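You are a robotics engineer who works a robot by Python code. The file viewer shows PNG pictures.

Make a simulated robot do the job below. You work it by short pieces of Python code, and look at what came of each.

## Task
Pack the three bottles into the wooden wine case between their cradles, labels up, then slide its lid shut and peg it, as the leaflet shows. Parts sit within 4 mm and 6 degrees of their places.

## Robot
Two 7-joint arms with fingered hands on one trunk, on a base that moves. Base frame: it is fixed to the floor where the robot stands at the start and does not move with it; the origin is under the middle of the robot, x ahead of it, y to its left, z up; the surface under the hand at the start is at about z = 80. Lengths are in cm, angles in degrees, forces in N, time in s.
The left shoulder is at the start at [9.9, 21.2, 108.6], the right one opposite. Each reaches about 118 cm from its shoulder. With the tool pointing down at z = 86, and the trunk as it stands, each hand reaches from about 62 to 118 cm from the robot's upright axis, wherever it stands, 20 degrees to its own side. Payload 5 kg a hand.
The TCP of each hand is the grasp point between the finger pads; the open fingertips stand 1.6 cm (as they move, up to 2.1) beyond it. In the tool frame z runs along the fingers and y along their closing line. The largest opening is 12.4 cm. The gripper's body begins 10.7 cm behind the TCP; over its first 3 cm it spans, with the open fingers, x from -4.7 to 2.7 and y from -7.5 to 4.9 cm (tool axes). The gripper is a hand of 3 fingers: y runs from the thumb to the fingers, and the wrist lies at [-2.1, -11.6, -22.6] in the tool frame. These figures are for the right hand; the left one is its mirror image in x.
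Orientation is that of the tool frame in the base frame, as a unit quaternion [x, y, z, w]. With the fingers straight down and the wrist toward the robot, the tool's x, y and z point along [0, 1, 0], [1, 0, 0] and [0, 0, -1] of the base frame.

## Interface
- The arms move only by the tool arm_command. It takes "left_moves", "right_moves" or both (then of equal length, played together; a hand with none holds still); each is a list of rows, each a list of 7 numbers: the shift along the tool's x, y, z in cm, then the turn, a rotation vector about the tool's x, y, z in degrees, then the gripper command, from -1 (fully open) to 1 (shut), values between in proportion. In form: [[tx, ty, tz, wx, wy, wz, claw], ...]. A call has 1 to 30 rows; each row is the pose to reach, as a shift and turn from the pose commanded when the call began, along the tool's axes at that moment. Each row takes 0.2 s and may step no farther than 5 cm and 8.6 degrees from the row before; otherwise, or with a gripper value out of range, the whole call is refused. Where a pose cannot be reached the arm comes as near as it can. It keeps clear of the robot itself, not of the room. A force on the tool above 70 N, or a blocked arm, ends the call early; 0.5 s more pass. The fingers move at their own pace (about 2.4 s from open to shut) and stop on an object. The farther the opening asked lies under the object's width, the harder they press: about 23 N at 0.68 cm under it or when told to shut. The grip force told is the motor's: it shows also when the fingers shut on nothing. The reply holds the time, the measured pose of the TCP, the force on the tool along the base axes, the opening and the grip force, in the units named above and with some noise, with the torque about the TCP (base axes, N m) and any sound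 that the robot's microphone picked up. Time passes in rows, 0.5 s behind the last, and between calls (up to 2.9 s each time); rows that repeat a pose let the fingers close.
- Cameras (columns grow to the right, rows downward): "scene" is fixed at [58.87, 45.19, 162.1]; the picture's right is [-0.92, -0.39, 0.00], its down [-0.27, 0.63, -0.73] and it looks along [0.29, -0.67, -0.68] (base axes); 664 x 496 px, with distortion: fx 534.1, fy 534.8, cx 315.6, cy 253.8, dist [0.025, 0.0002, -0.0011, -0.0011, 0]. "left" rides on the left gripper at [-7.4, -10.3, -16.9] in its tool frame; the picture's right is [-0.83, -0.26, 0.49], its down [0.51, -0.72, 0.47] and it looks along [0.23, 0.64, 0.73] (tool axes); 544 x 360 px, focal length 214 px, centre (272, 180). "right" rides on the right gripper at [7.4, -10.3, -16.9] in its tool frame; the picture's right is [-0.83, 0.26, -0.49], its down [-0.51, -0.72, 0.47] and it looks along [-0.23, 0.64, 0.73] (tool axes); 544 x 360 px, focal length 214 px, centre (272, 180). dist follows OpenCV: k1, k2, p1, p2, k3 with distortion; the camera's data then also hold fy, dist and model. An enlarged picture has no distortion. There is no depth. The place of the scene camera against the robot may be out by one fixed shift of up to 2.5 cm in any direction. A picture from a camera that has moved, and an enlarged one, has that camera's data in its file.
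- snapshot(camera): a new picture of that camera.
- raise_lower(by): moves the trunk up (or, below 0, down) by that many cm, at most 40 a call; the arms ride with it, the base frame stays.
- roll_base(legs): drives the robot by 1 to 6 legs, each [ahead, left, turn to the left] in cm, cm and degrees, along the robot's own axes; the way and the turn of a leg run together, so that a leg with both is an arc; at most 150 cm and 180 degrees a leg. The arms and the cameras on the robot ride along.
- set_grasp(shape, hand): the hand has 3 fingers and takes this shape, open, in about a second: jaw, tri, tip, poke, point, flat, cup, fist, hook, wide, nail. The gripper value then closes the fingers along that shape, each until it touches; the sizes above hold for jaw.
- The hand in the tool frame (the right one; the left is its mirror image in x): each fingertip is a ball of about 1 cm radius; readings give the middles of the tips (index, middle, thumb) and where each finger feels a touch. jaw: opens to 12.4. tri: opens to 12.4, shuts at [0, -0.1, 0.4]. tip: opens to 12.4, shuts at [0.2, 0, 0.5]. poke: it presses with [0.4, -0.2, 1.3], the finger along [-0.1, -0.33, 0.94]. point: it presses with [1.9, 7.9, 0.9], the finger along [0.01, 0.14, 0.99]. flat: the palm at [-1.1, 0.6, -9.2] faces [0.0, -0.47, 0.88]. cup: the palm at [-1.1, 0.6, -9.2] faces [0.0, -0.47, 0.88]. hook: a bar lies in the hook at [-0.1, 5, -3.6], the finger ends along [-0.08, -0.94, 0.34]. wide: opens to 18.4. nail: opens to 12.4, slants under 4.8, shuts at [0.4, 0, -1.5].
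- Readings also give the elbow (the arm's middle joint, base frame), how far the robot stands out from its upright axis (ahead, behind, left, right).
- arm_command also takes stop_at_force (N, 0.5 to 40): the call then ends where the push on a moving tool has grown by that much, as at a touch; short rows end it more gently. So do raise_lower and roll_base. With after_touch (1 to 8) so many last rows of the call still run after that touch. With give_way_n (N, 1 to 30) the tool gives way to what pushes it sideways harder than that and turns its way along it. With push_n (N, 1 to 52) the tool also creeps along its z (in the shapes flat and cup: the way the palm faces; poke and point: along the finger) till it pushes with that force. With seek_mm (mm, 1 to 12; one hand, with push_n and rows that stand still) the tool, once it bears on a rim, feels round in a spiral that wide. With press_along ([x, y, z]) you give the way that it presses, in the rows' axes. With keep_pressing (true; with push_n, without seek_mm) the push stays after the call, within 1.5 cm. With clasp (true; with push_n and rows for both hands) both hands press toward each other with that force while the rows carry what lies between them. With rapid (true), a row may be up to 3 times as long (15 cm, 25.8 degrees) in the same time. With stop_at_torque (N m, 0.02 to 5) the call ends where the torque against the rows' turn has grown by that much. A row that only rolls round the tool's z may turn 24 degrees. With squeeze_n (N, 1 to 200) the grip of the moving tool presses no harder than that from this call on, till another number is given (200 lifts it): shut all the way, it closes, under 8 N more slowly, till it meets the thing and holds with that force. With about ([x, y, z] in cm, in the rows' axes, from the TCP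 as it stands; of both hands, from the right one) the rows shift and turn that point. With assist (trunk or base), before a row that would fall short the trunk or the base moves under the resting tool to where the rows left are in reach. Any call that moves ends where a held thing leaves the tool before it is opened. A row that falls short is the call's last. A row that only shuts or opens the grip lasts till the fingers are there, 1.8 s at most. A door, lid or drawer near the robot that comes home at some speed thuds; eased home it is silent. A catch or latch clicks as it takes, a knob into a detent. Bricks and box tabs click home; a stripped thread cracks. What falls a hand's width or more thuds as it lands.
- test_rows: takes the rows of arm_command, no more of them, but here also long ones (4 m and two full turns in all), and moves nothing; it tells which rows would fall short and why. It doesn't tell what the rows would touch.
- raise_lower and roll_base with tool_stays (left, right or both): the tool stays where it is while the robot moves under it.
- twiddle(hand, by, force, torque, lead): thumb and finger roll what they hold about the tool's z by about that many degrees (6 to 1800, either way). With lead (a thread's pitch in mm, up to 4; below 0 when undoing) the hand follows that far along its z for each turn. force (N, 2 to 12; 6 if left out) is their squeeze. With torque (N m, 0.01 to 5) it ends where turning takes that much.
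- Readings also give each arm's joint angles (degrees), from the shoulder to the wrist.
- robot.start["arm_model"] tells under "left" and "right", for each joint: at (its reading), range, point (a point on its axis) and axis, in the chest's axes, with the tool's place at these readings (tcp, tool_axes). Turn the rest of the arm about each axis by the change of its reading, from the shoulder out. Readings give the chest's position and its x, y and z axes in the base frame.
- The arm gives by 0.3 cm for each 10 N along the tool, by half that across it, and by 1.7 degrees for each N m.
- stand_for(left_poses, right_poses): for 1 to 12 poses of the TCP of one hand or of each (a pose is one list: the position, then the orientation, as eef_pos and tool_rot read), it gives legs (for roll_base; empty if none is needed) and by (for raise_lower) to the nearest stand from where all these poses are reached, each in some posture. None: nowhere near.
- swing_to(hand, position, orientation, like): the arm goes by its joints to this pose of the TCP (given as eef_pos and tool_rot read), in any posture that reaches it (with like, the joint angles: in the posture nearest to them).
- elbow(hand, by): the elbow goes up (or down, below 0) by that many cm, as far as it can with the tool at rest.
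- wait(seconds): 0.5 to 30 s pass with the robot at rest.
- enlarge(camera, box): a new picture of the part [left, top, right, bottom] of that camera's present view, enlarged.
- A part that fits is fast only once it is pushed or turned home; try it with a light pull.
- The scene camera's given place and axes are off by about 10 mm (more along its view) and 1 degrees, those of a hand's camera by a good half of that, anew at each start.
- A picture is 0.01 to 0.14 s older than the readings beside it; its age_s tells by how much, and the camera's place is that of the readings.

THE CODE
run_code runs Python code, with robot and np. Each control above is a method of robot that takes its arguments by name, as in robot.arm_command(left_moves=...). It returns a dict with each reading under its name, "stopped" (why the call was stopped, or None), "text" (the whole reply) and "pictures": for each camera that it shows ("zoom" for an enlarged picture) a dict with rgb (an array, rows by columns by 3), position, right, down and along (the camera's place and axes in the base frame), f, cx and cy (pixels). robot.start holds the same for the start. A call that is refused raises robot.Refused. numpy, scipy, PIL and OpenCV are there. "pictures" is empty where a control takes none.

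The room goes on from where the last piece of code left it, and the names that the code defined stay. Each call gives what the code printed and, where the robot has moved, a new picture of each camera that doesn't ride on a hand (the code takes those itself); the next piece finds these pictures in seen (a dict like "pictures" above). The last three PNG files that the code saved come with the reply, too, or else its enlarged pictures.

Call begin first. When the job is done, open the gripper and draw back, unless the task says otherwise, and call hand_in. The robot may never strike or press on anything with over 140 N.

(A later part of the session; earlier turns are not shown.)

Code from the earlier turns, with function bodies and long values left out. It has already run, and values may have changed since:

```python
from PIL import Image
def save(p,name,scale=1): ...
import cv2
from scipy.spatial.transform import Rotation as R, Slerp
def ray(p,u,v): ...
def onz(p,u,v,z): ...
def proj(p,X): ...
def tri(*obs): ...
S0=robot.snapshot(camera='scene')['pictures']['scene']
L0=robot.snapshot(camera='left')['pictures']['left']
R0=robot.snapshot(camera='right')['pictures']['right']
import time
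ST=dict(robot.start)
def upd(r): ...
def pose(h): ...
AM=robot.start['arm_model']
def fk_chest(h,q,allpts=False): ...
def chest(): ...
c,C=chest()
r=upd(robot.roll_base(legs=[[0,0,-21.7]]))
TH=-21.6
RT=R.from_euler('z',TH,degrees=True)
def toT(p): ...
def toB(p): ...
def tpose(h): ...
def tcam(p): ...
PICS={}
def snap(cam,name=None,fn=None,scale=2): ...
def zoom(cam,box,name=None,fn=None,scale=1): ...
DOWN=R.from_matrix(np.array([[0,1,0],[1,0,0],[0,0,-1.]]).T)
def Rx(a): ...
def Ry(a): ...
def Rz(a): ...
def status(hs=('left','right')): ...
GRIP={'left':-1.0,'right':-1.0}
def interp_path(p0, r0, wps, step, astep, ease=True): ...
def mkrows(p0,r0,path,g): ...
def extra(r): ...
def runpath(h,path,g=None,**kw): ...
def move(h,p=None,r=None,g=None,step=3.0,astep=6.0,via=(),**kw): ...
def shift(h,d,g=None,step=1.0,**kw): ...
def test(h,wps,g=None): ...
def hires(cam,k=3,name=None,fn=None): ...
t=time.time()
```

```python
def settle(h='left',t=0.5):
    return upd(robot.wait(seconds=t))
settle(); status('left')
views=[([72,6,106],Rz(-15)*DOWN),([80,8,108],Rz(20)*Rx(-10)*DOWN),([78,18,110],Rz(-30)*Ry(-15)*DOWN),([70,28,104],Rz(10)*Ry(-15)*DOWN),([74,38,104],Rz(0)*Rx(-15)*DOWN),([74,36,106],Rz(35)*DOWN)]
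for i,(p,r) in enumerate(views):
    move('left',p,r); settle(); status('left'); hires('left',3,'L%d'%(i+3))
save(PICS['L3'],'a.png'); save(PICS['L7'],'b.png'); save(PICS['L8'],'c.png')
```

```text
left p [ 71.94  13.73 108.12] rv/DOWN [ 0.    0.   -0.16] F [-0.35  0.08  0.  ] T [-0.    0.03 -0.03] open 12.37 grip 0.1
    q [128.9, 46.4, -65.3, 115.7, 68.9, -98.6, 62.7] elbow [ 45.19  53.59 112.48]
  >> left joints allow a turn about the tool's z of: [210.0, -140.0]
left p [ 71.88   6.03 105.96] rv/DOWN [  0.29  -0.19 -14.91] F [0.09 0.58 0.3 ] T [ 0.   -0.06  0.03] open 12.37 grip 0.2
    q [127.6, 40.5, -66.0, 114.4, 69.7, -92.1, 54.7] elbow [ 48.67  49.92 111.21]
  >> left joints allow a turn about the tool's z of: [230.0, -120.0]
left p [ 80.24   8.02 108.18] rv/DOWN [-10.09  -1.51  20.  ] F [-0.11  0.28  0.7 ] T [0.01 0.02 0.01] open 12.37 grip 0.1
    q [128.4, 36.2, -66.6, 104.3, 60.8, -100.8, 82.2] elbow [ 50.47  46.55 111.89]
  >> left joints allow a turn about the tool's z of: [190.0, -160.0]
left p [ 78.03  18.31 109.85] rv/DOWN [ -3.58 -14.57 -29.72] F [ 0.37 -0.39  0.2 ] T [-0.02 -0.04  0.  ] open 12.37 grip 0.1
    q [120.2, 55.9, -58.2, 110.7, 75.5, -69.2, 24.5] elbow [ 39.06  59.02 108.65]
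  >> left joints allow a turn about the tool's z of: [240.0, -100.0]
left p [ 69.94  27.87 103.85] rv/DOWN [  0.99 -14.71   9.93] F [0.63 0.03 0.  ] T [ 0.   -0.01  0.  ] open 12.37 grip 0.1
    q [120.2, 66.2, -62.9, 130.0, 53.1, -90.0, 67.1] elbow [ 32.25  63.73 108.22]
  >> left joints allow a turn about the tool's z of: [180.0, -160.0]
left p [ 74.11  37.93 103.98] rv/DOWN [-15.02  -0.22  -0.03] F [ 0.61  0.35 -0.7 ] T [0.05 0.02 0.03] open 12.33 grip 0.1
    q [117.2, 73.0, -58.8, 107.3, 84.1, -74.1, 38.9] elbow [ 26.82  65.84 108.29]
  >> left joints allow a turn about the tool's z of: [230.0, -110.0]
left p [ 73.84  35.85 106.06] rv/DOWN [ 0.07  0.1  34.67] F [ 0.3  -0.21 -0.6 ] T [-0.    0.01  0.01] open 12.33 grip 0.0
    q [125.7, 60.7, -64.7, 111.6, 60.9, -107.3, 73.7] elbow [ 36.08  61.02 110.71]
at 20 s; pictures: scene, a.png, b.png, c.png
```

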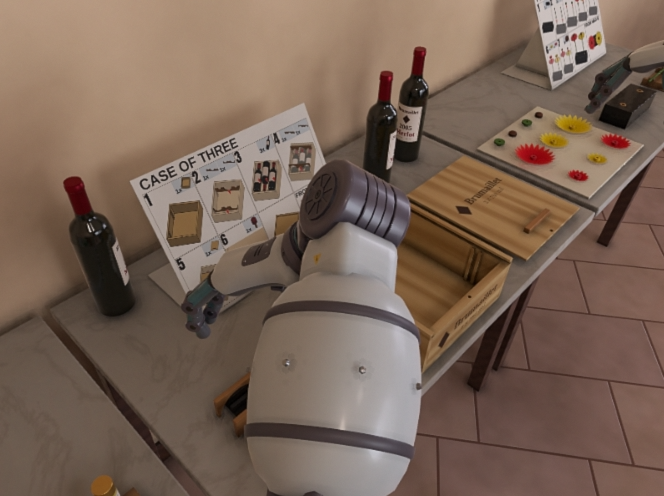

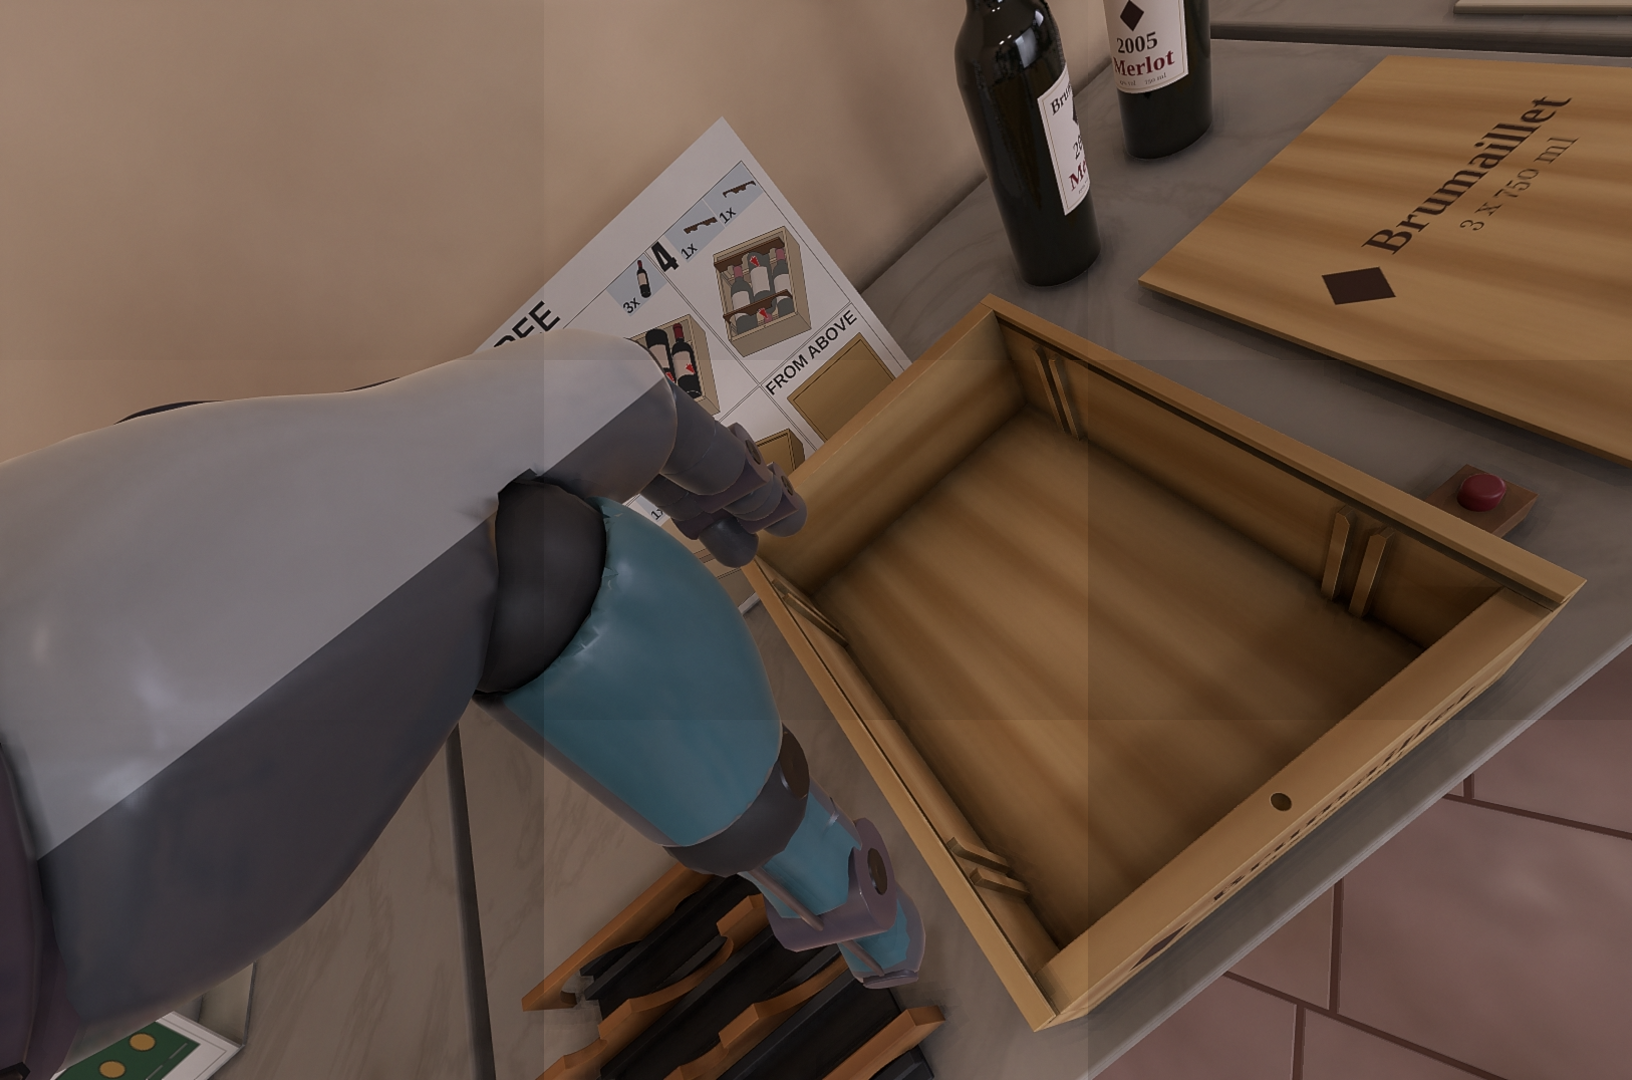

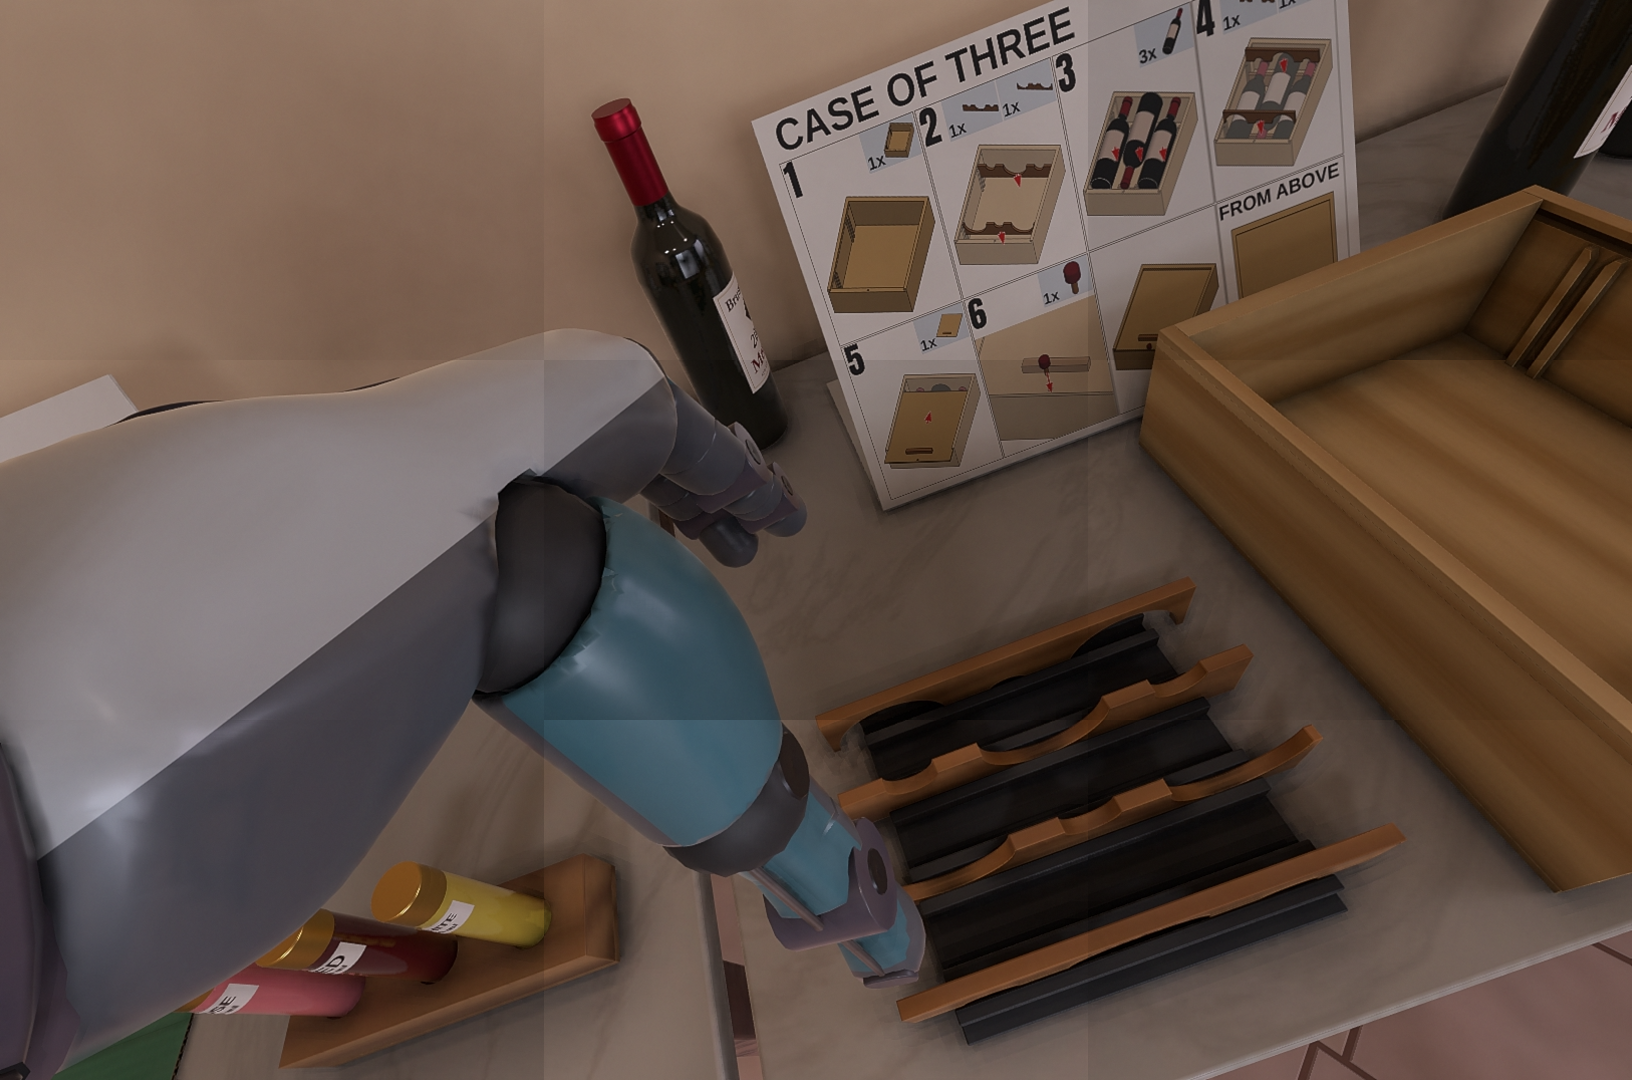

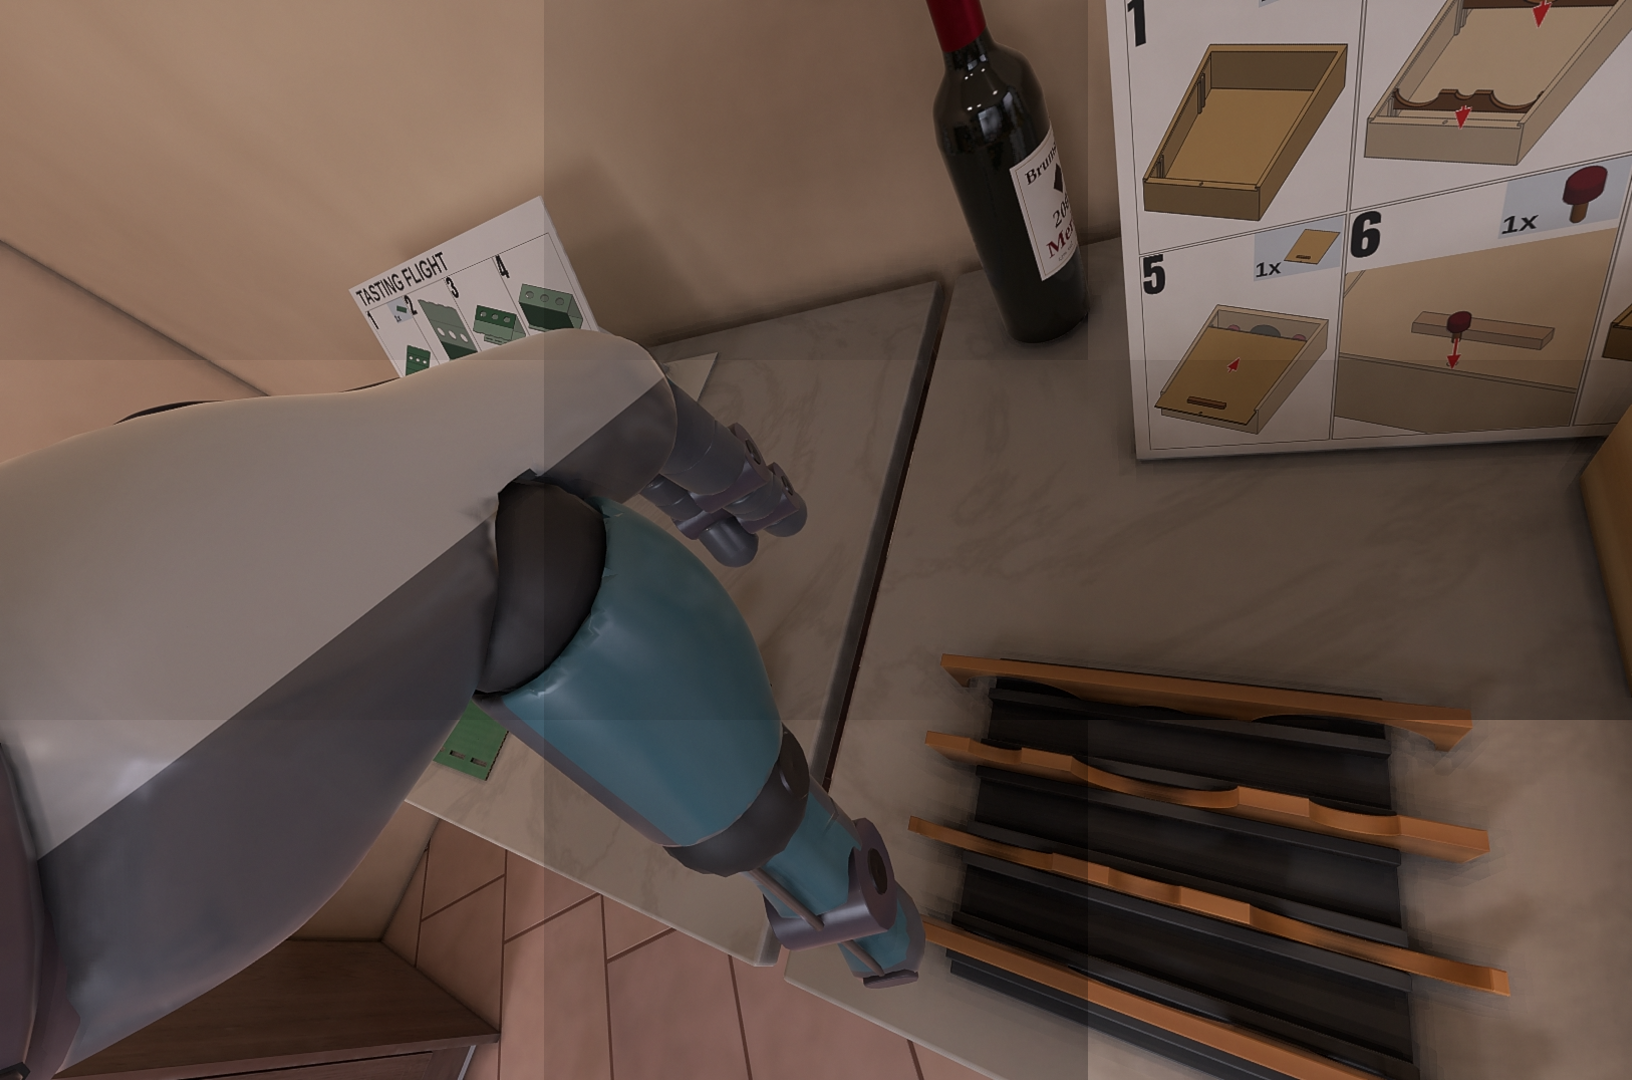

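```python
views=[([68,-36,106],Rz(-10)*DOWN),([72,-22,104],Rz(10)*DOWN),([72,-11,106],Rz(15)*DOWN),([78,-14,108],Rz(-20)*Rx(10)*DOWN),([76,-28,108],Rz(30)*Ry(-15)*DOWN),([76,-46,108],Rz(-15)*Ry(-20)*DOWN),([72,-52,104],Rx(15)*Rz(-20)*DOWN)]
for i,(p,r) in enumerate(views):
    move('right',p,r); settle(); status('right'); hires('right',3,'R%d'%(i+2))
save(PICS['R4'],'a.png'); save(PICS['R7'],'b.png'); save(PICS['R8'],'c.png')
```

```text
>> right joints allow a turn about the tool's z of: [130.0, -210.0]
right p [ 67.87 -36.01 105.94] rv/DOWN [-0.03 -0.25 -9.99] F [-0.41 -0.05  0.2 ] T [-0.03  0.01  0.  ] open 12.37 grip 0.0
    q [20.9, 122.4, 24.2, 120.1, 87.8, -57.7, 60.8] elbow [ 19.79 -60.97 134.26]
  >> right joints allow a turn about the tool's z of: [110.0, -170.0]
right p [ 72.17 -21.96 103.93] rv/DOWN [0.22 0.13 9.99] F [ 0.31 -1.06 -0.1 ] T [-0.04  0.   -0.01] open 12.37 grip 0.0
    q [6.5, 133.5, 35.4, 116.6, 93.8, -45.0, 51.4] elbow [ 28.89 -54.88 137.7 ]
  >> right joints allow a turn about the tool's z of: [70.0, -130.0]
right p [ 71.88 -10.98 106.1 ] rv/DOWN [-0.1   0.06 14.79] F [-0.28  0.43  0.5 ] T [ 0.02  0.01 -0.05] open 12.37 grip 0.0
    q [-3.3, 138.4, 52.3, 115.3, 92.4, -52.1, 56.3] elbow [ 35.13 -50.88 136.85]
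  >> right joints allow a turn about the tool's z of: [50.0, -160.0]
right p [ 77.93 -14.09 107.84] rv/DOWN [ 10.    -1.5  -19.75] F [ 0.52  0.31 -0.3 ] T [-0.01 -0.03  0.02] open 12.37 grip 0.0
    q [-7.2, 139.6, 55.6, 109.1, 85.6, -64.5, 89.8] elbow [ 37.54 -50.03 135.6 ]
  >> right joints allow a turn about the tool's z of: [160.0, -180.0]
right p [ 76.08 -27.83 108.14] rv/DOWN [  4.06 -14.7   29.85] F [-0.19 -0.61  0.  ] T [-0.01  0.05  0.02] open 12.37 grip 0.1
    q [-8.4, 113.5, 56.7, 111.2, 97.3, -41.8, 15.0] elbow [ 26.66 -64.02 123.53]
  >> right joints allow a turn about the tool's z of: [120.0, -210.0]
right p [ 76.03 -46.01 108.01] rv/DOWN [ -2.81 -20.16 -14.75] F [0.28 0.65 0.3 ] T [-0.02  0.01 -0.03] open 12.37 grip 0.1
    q [-2.5, 104.3, 52.2, 116.1, 57.5, -63.1, 61.6] elbow [ 20.41 -67.03 119.41]
  >> right joints allow a turn about the tool's z of: [160.0, -150.0]
right p [ 71.97 -52.06 104.2 ] rv/DOWN [ 14.83   2.91 -19.81] F [ 0.43 -0.26 -0.2 ] T [ 0.01  0.   -0.01] open 12.38 grip 0.1
    q [-1.9, 101.1, 51.6, 101.3, 90.0, -69.0, 45.7] elbow [ 18.68 -67.75 117.27]
at 39 s; pictures: scene, a.png, b.png, c.png
```

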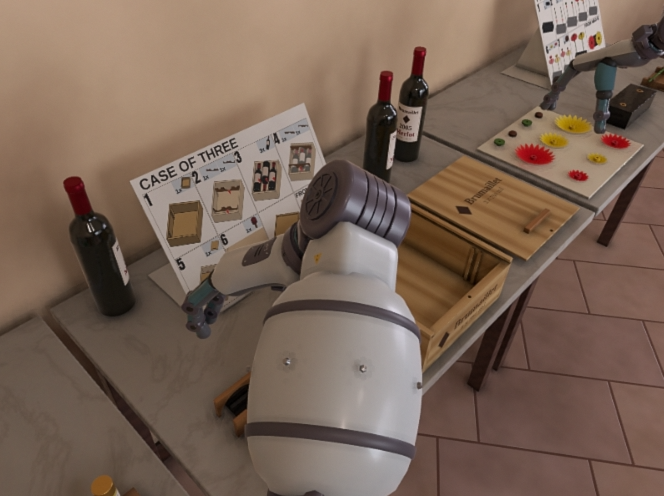

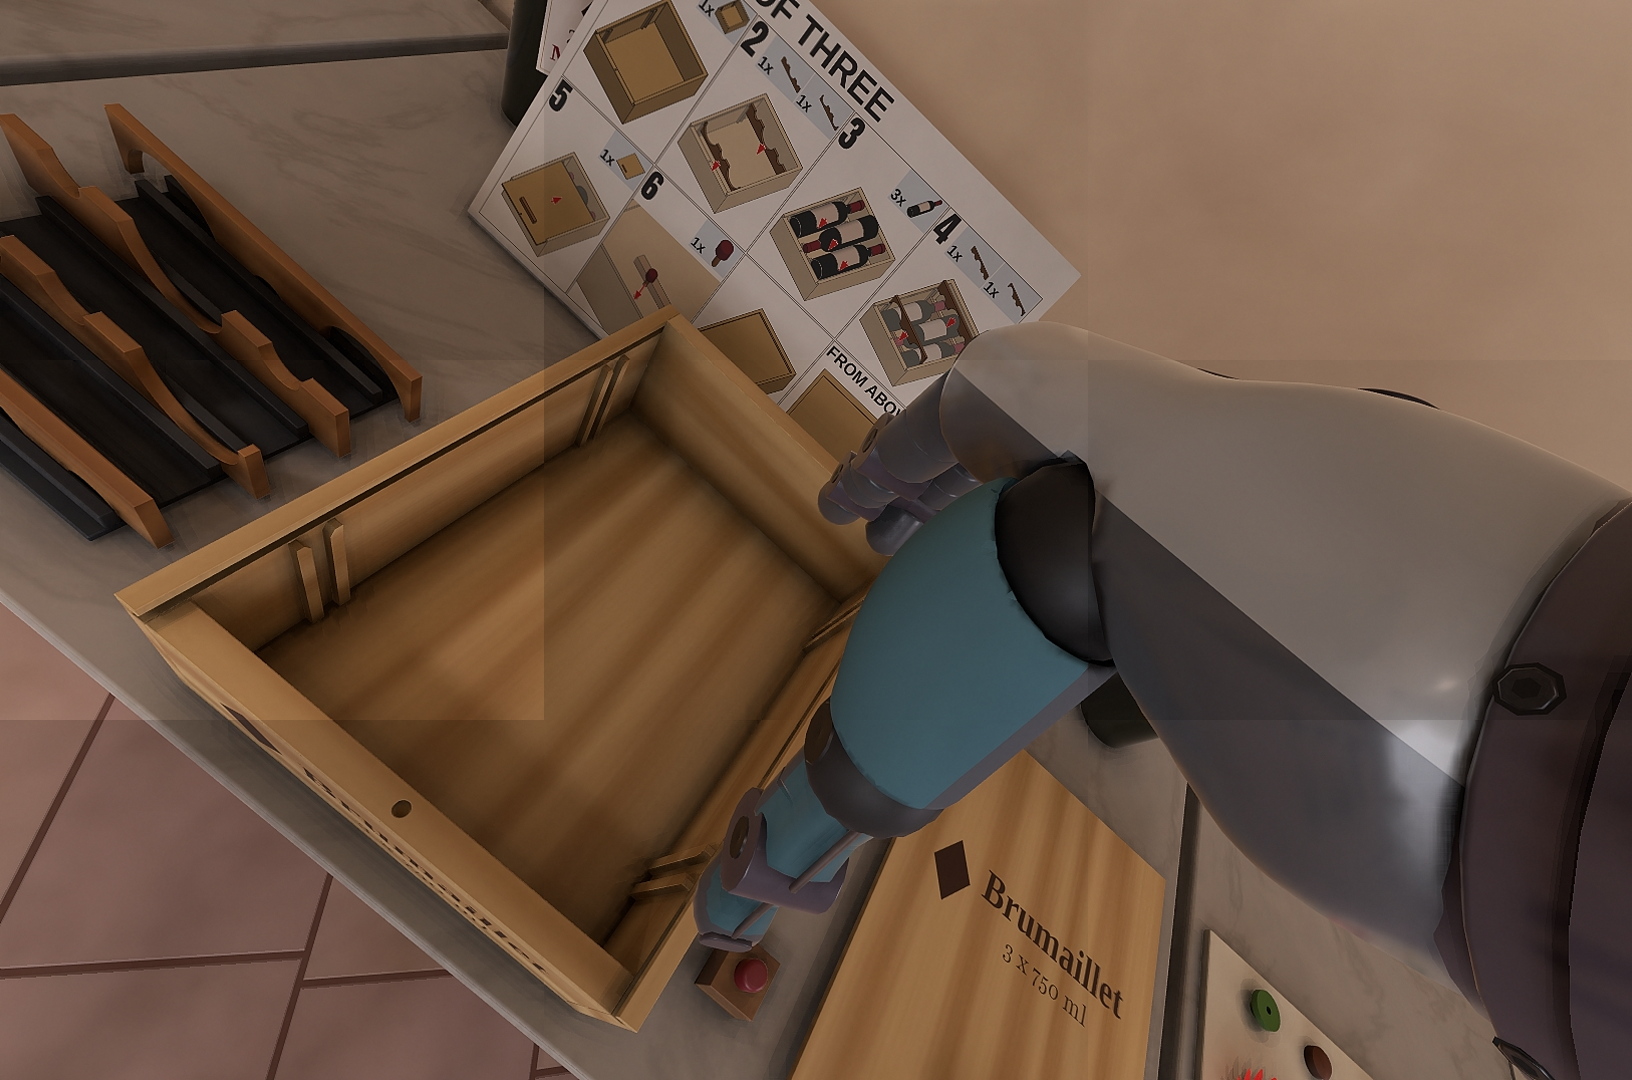

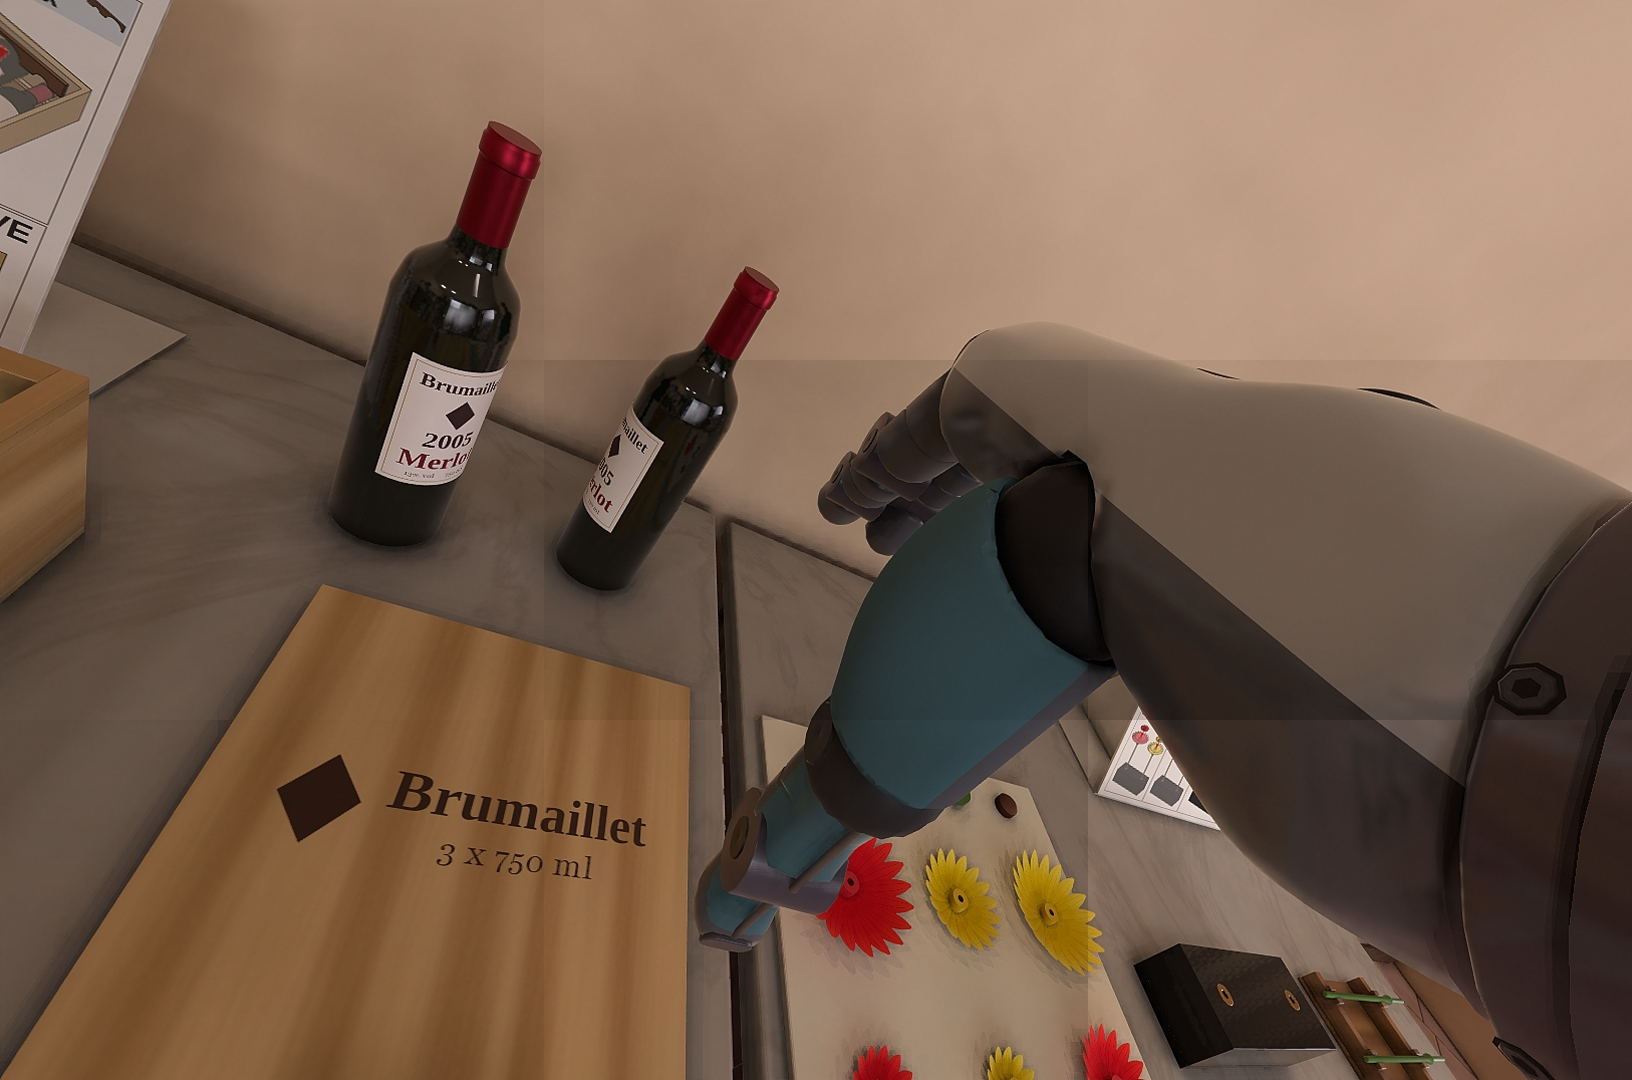

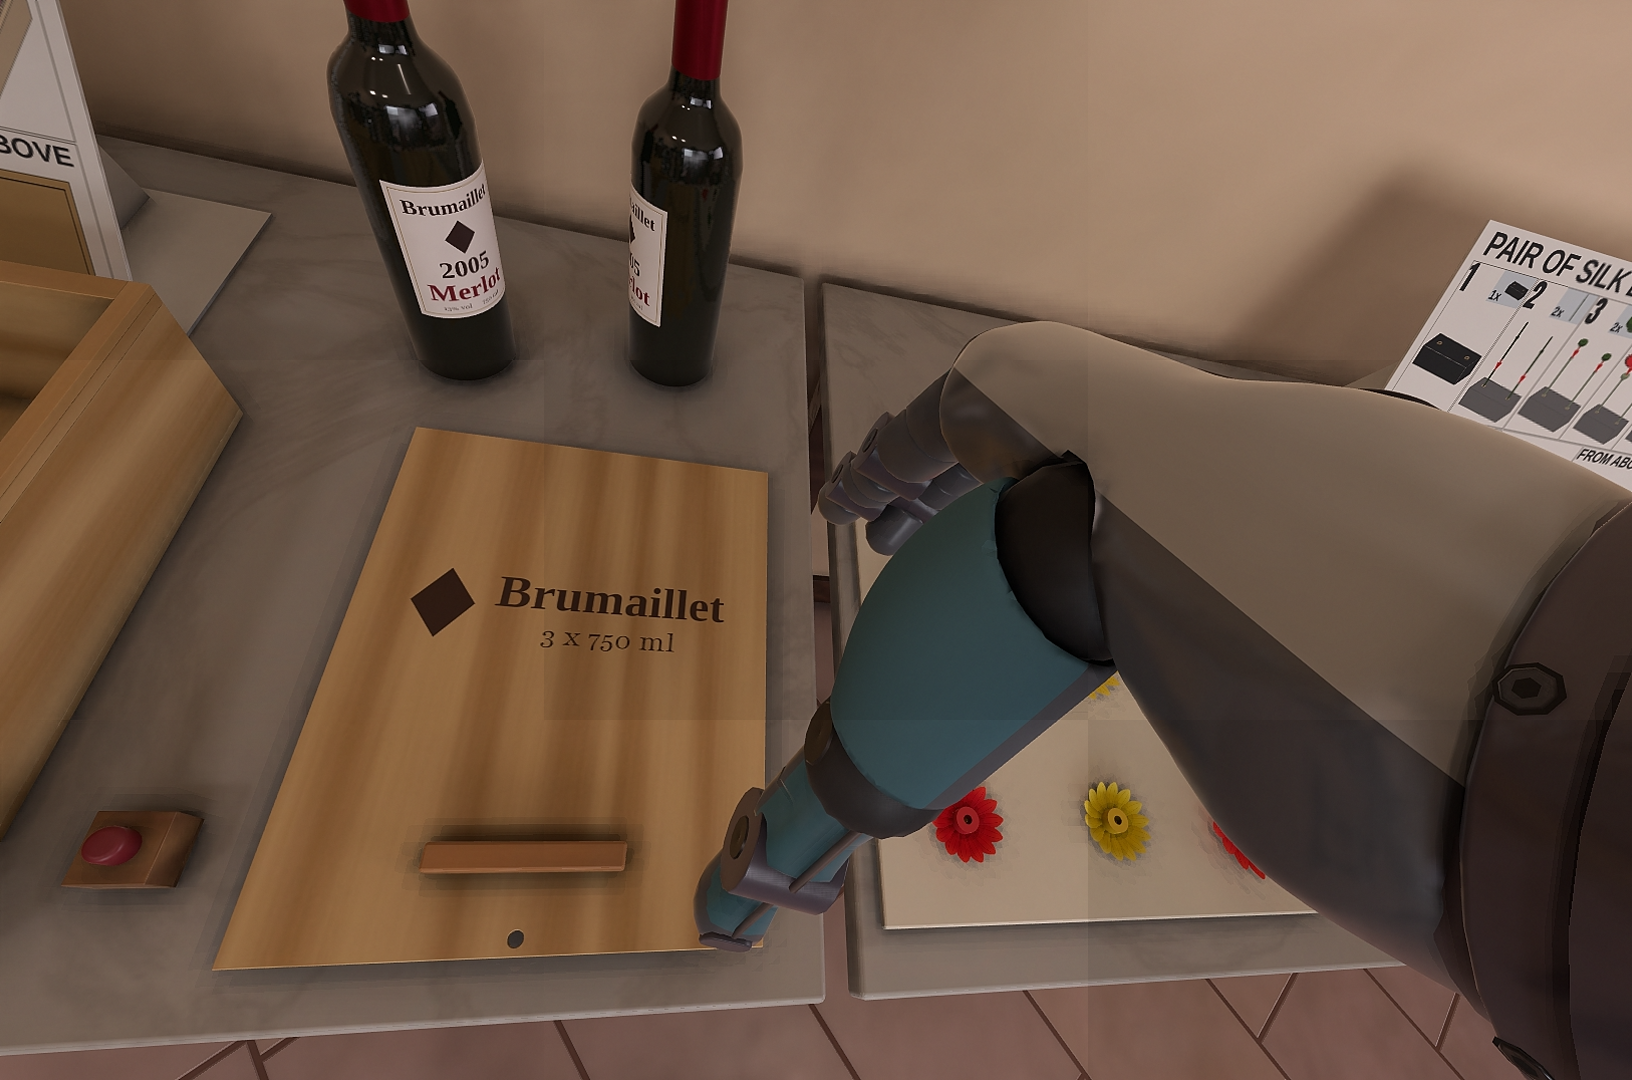

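```python
from scipy.optimize import least_squares
from scipy.sparse import lil_matrix
names=['L%d'%i for i in range(2,9)]+['R%d'%i for i in range(2,9)]
sift=cv2.SIFT_create(6000,contrastThreshold=0.02)
HM={'left':np.array([[0,450],[380,375],[560,315],[660,335],[760,420],[820,510],[760,590],[800,730],[890,820],[940,940],[920,1000],[850,1000],[760,950],[650,860],[480,720],[350,900],[60,1080],[0,1080]]),
    'right':np.array([[1632,490],[1400,380],[1040,310],[960,335],[870,410],[805,500],[850,580],[810,710],[730,790],[685,900],[700,960],[850,920],[940,845],[1110,690],[1250,900],[1520,1080],[1632,1080]])}
KP={}
for n in names:
    p=PICS[n]; g=cv2.cvtColor(p['rgb'],cv2.COLOR_RGB2GRAY); m=np.full(g.shape,255,np.uint8); cv2.fillPoly(m,[HM[p['cam']].astype('int32')],0)
    for x in(544,1088): m[:,x-6:x+6]=0
    for y in(360,720): m[y-6:y+6]=0
    k,d=sift.detectAndCompute(g,m); KP[n]=(np.array([q.pt for q in k])+0.25,d)
parent={}
def find(a):
    while parent.setdefault(a,a)!=a: a=parent[a]
    return a
bf=cv2.BFMatcher()
for i,a in enumerate(names):
    for b in names[i+1:]:
        ms=bf.knnMatch(KP[a][1],KP[b][1],k=2)
        for m,m2 in ms:
            if m.distance<0.7*m2.distance:
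                X,e=tri((PICS[a],*KP[a][0][m.queryIdx]),(PICS[b],*KP[b][0][m.trainIdx]))
                if max(e)<0.8 and 78<X[2]<115 and 55<X[0]<130:
                    parent[find((a,m.queryIdx))]=find((b,m.trainIdx))
tr={}
for k in list(parent): tr.setdefault(find(k),[]).append(k)
tracks=[t for t in tr.values() if len(t)>=3 and len(set(n for n,_ in t))==len(t)]
print(len(tracks),{n:sum(any(m==n for m,_ in t) for t in tracks) for n in names})
for h,n in(('left','L2'),('left','L5'),('right','R3'),('right','R7')):
    p=PICS[n]; tp,tr_=p['tool']; print(h,tr_.inv().apply(p['position']-tp),tr_.inv().apply(np.array([p['right'],p['down'],p['along']])).round(4).tolist())
```

```text
773 {'L2': 403, 'L3': 212, 'L4': 410, 'L5': 212, 'L6': 405, 'L7': 410, 'L8': 61, 'R2': 124, 'R3': 231, 'R4': 337, 'R5': 284, 'R6': 333, 'R7': 61, 'R8': 52}
left [ -7.28 -10.27 -17.01] [[-0.8308, -0.2608, 0.4916], [0.5056, -0.7227, 0.4713], [0.2324, 0.6401, 0.7323]]
left [ -7.37 -10.31 -17.05] [[-0.8302, -0.263, 0.4914], [0.5073, -0.7218, 0.4708], [0.231, 0.6402, 0.7327]]
right [  7.36 -10.23 -16.86] [[-0.8296, 0.2628, -0.4926], [-0.5081, -0.7212, 0.4711], [-0.2314, 0.6411, 0.7318]]
right [  7.47 -10.26 -16.84] [[-0.8308, 0.2606, -0.4919], [-0.5062, -0.7212, 0.4728], [-0.2316, 0.6419, 0.731]]
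at 39 s; pictures: none, as the robot has not moved
```

```python
def camM(p): return np.array([p['right'],p['down'],p['along']]).T
def ortho(M): return R.from_matrix(M).as_matrix()
obs=[(ti,names.index(n),*KP[n][0][k]) for ti,t in enumerate(tracks) for n,k in t]
X0=np.array([tri(*[(PICS[n],*KP[n][0][k]) for n,k in t])[0] for t in tracks])
obs=np.array(obs); oi=obs[:,0].astype(int); oc=obs[:,1].astype(int); uv=obs[:,2:]
P0=np.array([PICS[n]['position'] for n in names]); M0=np.array([ortho(camM(PICS[n])) for n in names]); hand=np.array([0 if n[0]=='L' else 1 for n in names])
F=PICS['L2']['f']; nC=len(names); nP=len(tracks)
def cams(x):
    d=x[:12].reshape(2,6); e=x[14:14+6*nC].reshape(nC,6)
    t=d[hand]+e
    return P0+np.einsum('nij,nj->ni',M0,t[:,:3]), M0@R.from_rotvec(np.radians(t[:,3:])).as_matrix()
def res(x,w):
    P,M=cams(x); X=x[14+6*nC:].reshape(-1,3)
    c=np.einsum('nji,nj->ni',M[oc],X[oi]-P[oc]); f=F*(1+x[12:14][hand[oc]])
    r=(c[:,:2]/c[:,2:]*f[:,None]+[816,540]-uv)*w[:,None]
    e=x[14:14+6*nC].reshape(nC,6)/[.04,.04,.04,.07,.07,.07]
    return np.r_[r.ravel()/0.6,e.ravel(),x[:12]/0.6,x[12:14]/0.003]
def solveBA(x,w):
    S=lil_matrix((2*len(obs)+6*nC+14,len(x)),dtype=int)
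    for j in range(len(obs)):
        for rr in(2*j,2*j+1):
            S[rr,6*hand[oc[j]]:6*hand[oc[j]]+6]=1; S[rr,12+hand[oc[j]]]=1; S[rr,14+6*oc[j]:20+6*oc[j]]=1; S[rr,14+6*nC+3*oi[j]:17+6*nC+3*oi[j]]=1
    for j in range(6*nC): S[2*len(obs)+j,14+j]=1
    for j in range(14): S[2*len(obs)+6*nC+j,j]=1
    from scipy.optimize._numdiff import approx_derivative,group_columns
    from scipy.sparse.linalg import spsolve
    from scipy.sparse import identity
    S=S.tocsr(); G=group_columns(S)
    for it in range(12):
        r0=res(x,np.ones(len(obs)))[:2*len(obs)].reshape(-1,2)*0.6; e=np.linalg.norm(r0,axis=1)
        c=max(0.8,8*0.6**it); w=1/np.sqrt(1+(e/c)**2); w[e>6*c]=1e-3
        J=approx_derivative(lambda y:res(y,w),x,sparsity=(S,G),method='2-point',abs_step=1e-5); r=res(x,w)
        H=(J.T@J+1e-6*identity(len(x))).tocsc(); x=x-spsolve(H,J.T@r)
    cov=np.array([spsolve(H,np.eye(len(x),1,-k)[:,0])[k] for k in range(14)])
    print('median px',np.median(e),'sd',np.sqrt(cov))
    return x
xb=solveBA(np.r_[np.zeros(14+6*nC),X0.ravel()],None)
print(xb[:12].reshape(2,6),xb[12:14]*100); print(xb[14:14+6*nC].reshape(nC,6))
```

```text
median px 0.22438247019076527 sd [0.06 0.06 0.09 0.06 0.06 0.06 0.06 0.06 0.09 0.06 0.06 0.05 0.   0.  ]
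[[-0.08  0.15  0.35  0.13  0.18 -0.83]
 [ 0.4   0.39 -0.17 -0.23 -0.17 -0.39]] [0.19 0.03]
[[-0.    0.01  0.01 -0.04  0.06  0.04]
 [-0.01  0.01 -0.03 -0.   -0.05  0.02]
 [-0.01  0.01 -0.   -0.02  0.    0.03]
 [ 0.04 -0.01  0.07  0.    0.04  0.01]
 [-0.04  0.02 -0.03  0.01 -0.02 -0.03]
 [ 0.02 -0.03 -0.03  0.08 -0.06 -0.01]
 [ 0.01 -0.01  0.02 -0.04  0.03 -0.07]
 [-0.02 -0.    0.04 -0.09 -0.02  0.05]
 [ 0.03  0.02 -0.01  0.    0.02  0.01]
 [ 0.01 -0.03  0.03  0.04 -0.   -0.01]
 [-0.08  0.    0.01  0.04 -0.02 -0.11]
 [ 0.02  0.   -0.03  0.02 -0.03  0.02]
 [ 0.04  0.03 -0.04 -0.07  0.07  0.07]
 [ 0.01 -0.02  0.01  0.05 -0.02 -0.04]]
at 39 s; pictures: none, as the robot has not moved
```

```python
DEL={'left':xb[:6].copy(),'right':xb[6:12].copy()}; FS={'left':1+xb[12],'right':1+xb[13]}
Pn,Mn=cams(xb)
CT={}
for h in('left','right'):
    ns=[n for n in names if PICS[n]['cam']==h]
    CT[h]=(np.mean([PICS[n]['tool'][1].inv().apply(Pn[names.index(n)]-PICS[n]['tool'][0]) for n in ns],0),
           R.from_matrix([PICS[n]['tool'][1].inv().as_matrix()@Mn[names.index(n)] for n in ns]).mean())
    print(h,CT[h][0])
for i,n in enumerate(names):
    p=PICS[n]; p['position']=Pn[i]; p['right'],p['down'],p['along']=Mn[i].T; p['f']=F*FS[p['cam']]
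def calib(p):
    h=p['cam']
    if h=='scene': return p
    M=ortho(camM(p)); P=p['position']+M@DEL[h][:3]; M=M@R.from_rotvec(np.radians(DEL[h][3:])).as_matrix()
    tp,tr_=p['tool']; P2=tp+tr_.apply(CT[h][0]); M2=(tr_*CT[h][1]).as_matrix()
    if np.linalg.norm(P-P2)<0.3: P=(P+P2)/2; M=ortho((M+M2)/2)
    p['position']=P; p['right'],p['down'],p['along']=M.T; p['f']=p['f']*FS[h]
    return p
_snap,_zoom,_hires=snap,zoom,hires
def HR(cam,name,fn=None,k=3):
    p=calib(hires(cam,k,name,fn)); return p
def ZM(cam,box,name=None,fn=None,scale=2):
    return calib(zoom(cam,box,name,fn,scale))
def T3(*o):
    X,e=tri(*[(PICS[n] if isinstance(n,str) else n,u,v) for n,u,v in o]); return X.round(2),e
print('case far-right top outer',T3(('L2',1233,220),('L3',989,293),('L7',1535,185),('R8',149,285)))
print('case far-left top outer',T3(('L2',884,437),('L7',1160,331),('R4',671,305)))
print('case near-left top outer',T3(('L2',1157,960),('L3',1034,1029),('R4',115,596)))
print('case near-right top outer',T3(('L3',1586,580),('R4',638,1031)))
print('hole',T3(('L2',1482,814),('L3',1281,802),('R4',401,808)))
print('far-right bottom',T3(('R7',85,531),('R8',243,412)))
print('lid FL',T3(('L2',1408,229),('L3',1140,280),('R7',323,585),('R8',417,428)))
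print('lid FR',T3(('L3',1384,56),('R7',690,688),('R8',768,473),('R4',1164,880)))
print('peg',T3(('L3',1483,488),('R4',751,973),('R8',109,845)))
print('b1 top',T3(('L7',612,108),('L2',414,349)))
print('b2 top',T3(('R7',515,136),('S0',386,73)),'b3 top',T3(('R7',761,278),('S0',419,49)))
```

```text
left [ -7.11 -10.07 -16.7 ]
right [  6.87 -10.55 -17.03]
case far-right top outer (array([ 96.86, -16.98,  90.87]), [0.03, 0.04, 0.01, 0.05])
case far-left top outer (array([96.86,  9.55, 90.74]), [0.05, 0.04, 0.02])
case near-left top outer (array([62.67,  9.5 , 90.76]), [0.02, 0.05, 0.04])
case near-right top outer (array([ 62.74, -17.07,  90.9 ]), [0.02, 0.02])
hole (array([63.44, -3.75, 89.79]), [0.01, 0.02, 0.01])
far-right bottom (array([ 96.84, -17.09,  80.02]), [0.03, 0.03])
lid FL (array([ 96.  , -28.83,  81.98]), [0.03, 0.08, 0.05, 0.01])
lid FR (array([ 96.36, -54.47,  81.81]), [0.17, 0.04, 0.04, 0.11])
peg (array([ 68.72, -23.46,  83.29]), [0.12, 0.14, 0.03])
b1 top (array([116.56,  39.2 , 109.3 ]), [0.15, 0.15])
b2 top (array([107.8 , -29.17, 109.47]), [0.17, 0.17]) b3 top (array([111.14, -45.95, 109.19]), [0.03, 0.03])
at 39 s; pictures: none, as the robot has not moved
```

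```python
from PIL import ImageDraw
def projN(p,X):
    d=X-np.array(p['position']); z=d@np.array(p['along'])
    x=d@np.array(p['right'])/z; y=d@np.array(p['down'])/z
    if p.get('dist') is not None:
        k1,k2,p1,p2,k3=p['dist']; r2=x*x+y*y; f=1+k1*r2+k2*r2*r2
        x,y=x*f+2*p1*x*y+p2*(r2+2*x*x), y*f+p1*(r2+2*y*y)+2*p2*x*y
    u=p['cx']+p['f']*x; v=p['cy']+p.get('fy',p['f'])*y
    u=np.where(z>0.1,u,-1e4); return np.stack([u,v],-1)
def rect(p,axis,val,ra,rb,s=30,grid=1,gain=1.3):
    # axis 'z': horizontal = V (left is +), vertical = U (up is +). 'v': horizontal U, vertical Z. 'u': horizontal V (left +), vertical Z
    if isinstance(p,str): p=PICS[p]
    na=int(abs(ra[1]-ra[0])*s); nb=int(abs(rb[1]-rb[0])*s)
    a=(np.arange(na)+.5)/s; b=max(rb)-(np.arange(nb)+.5)/s
    a=min(ra)+a if axis=='v' else max(ra)-a
    A,B=np.meshgrid(a,b); Cc=np.full_like(A,val)
    X={'z':np.stack([B,A,Cc],-1),'v':np.stack([A,Cc,B],-1),'u':np.stack([Cc,A,B],-1)}[axis]
    uv=(projN(p,X)-0.5).astype('float32')
    im=cv2.remap(np.asarray(p['rgb']).astype('uint8'),uv[...,0],uv[...,1],cv2.INTER_CUBIC)
    im=np.clip(im.astype(float)*gain,0,255).astype('uint8')
    I=Image.fromarray(im); D=ImageDraw.Draw(I,'RGBA')
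    for g in np.arange(np.ceil(min(ra)/grid)*grid,max(ra)+1e-6,grid):
        x=((g-min(ra)) if axis=='v' else (max(ra)-g))*s; D.line([x,0,x,nb],fill=(0,255,255,50)); D.text((x+2,0),'%g'%g,fill=(255,255,0))
    for g in np.arange(np.ceil(min(rb)/grid)*grid,max(rb)+1e-6,grid):
        y=(max(rb)-g)*s; D.line([0,y,na,y],fill=(0,255,255,50)); D.text((0,y+1),'%g'%g,fill=(255,255,0))
    return I
def stack(ims,fn,horiz=False):
    if horiz:
        W=sum(i.width+4 for i in ims); H=max(i.height for i in ims)
    else:
        W=max(i.width for i in ims); H=sum(i.height+4 for i in ims)
    o=Image.new('RGB',(W,H)); t=0
    for i in ims:
        o.paste(i,(t,0) if horiz else (0,t)); t+=(i.width if horiz else i.height)+4
    o.save(fn)
def crop(p,box,s=4,gain=1.3,grid=20):
    if isinstance(p,str): p=PICS[p]
    I=Image.fromarray(np.clip(np.asarray(p['rgb']).astype(float)*gain,0,255).astype('uint8')).crop(box); I=I.resize((int(I.width*s),int(I.height*s)),Image.BICUBIC); D=ImageDraw.Draw(I,'RGBA')
    if grid:
        for x in range(-(-box[0]//grid)*grid,box[2],grid): D.line([(x-box[0])*s,0,(x-box[0])*s,I.height],fill=(0,255,255,40)); D.text(((x-box[0])*s+2,0),str(x),fill=(255,255,0))
        for y in range(-(-box[1]//grid)*grid,box[3],grid): D.line([0,(y-box[1])*s,I.width,(y-box[1])*s],fill=(0,255,255,40)); D.text((0,(y-box[1])*s+1),str(y),fill=(255,255,0))
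    return I
stack([rect('L3','z',90.85,(-19,11),(61,98),26),rect('R4','z',90.8,(-19,11),(61,98),26)],'a.png',True)
stack([rect('L4','v',-16.0,(61,98),(79,92),40),rect('R3','v',8.5,(61,98),(79,92),40)],'b.png')
stack([crop('L3',(1290,480,1610,680),4),],'c.png')
```

```text
at 39 s; pictures: a.png, b.png, c.png
```

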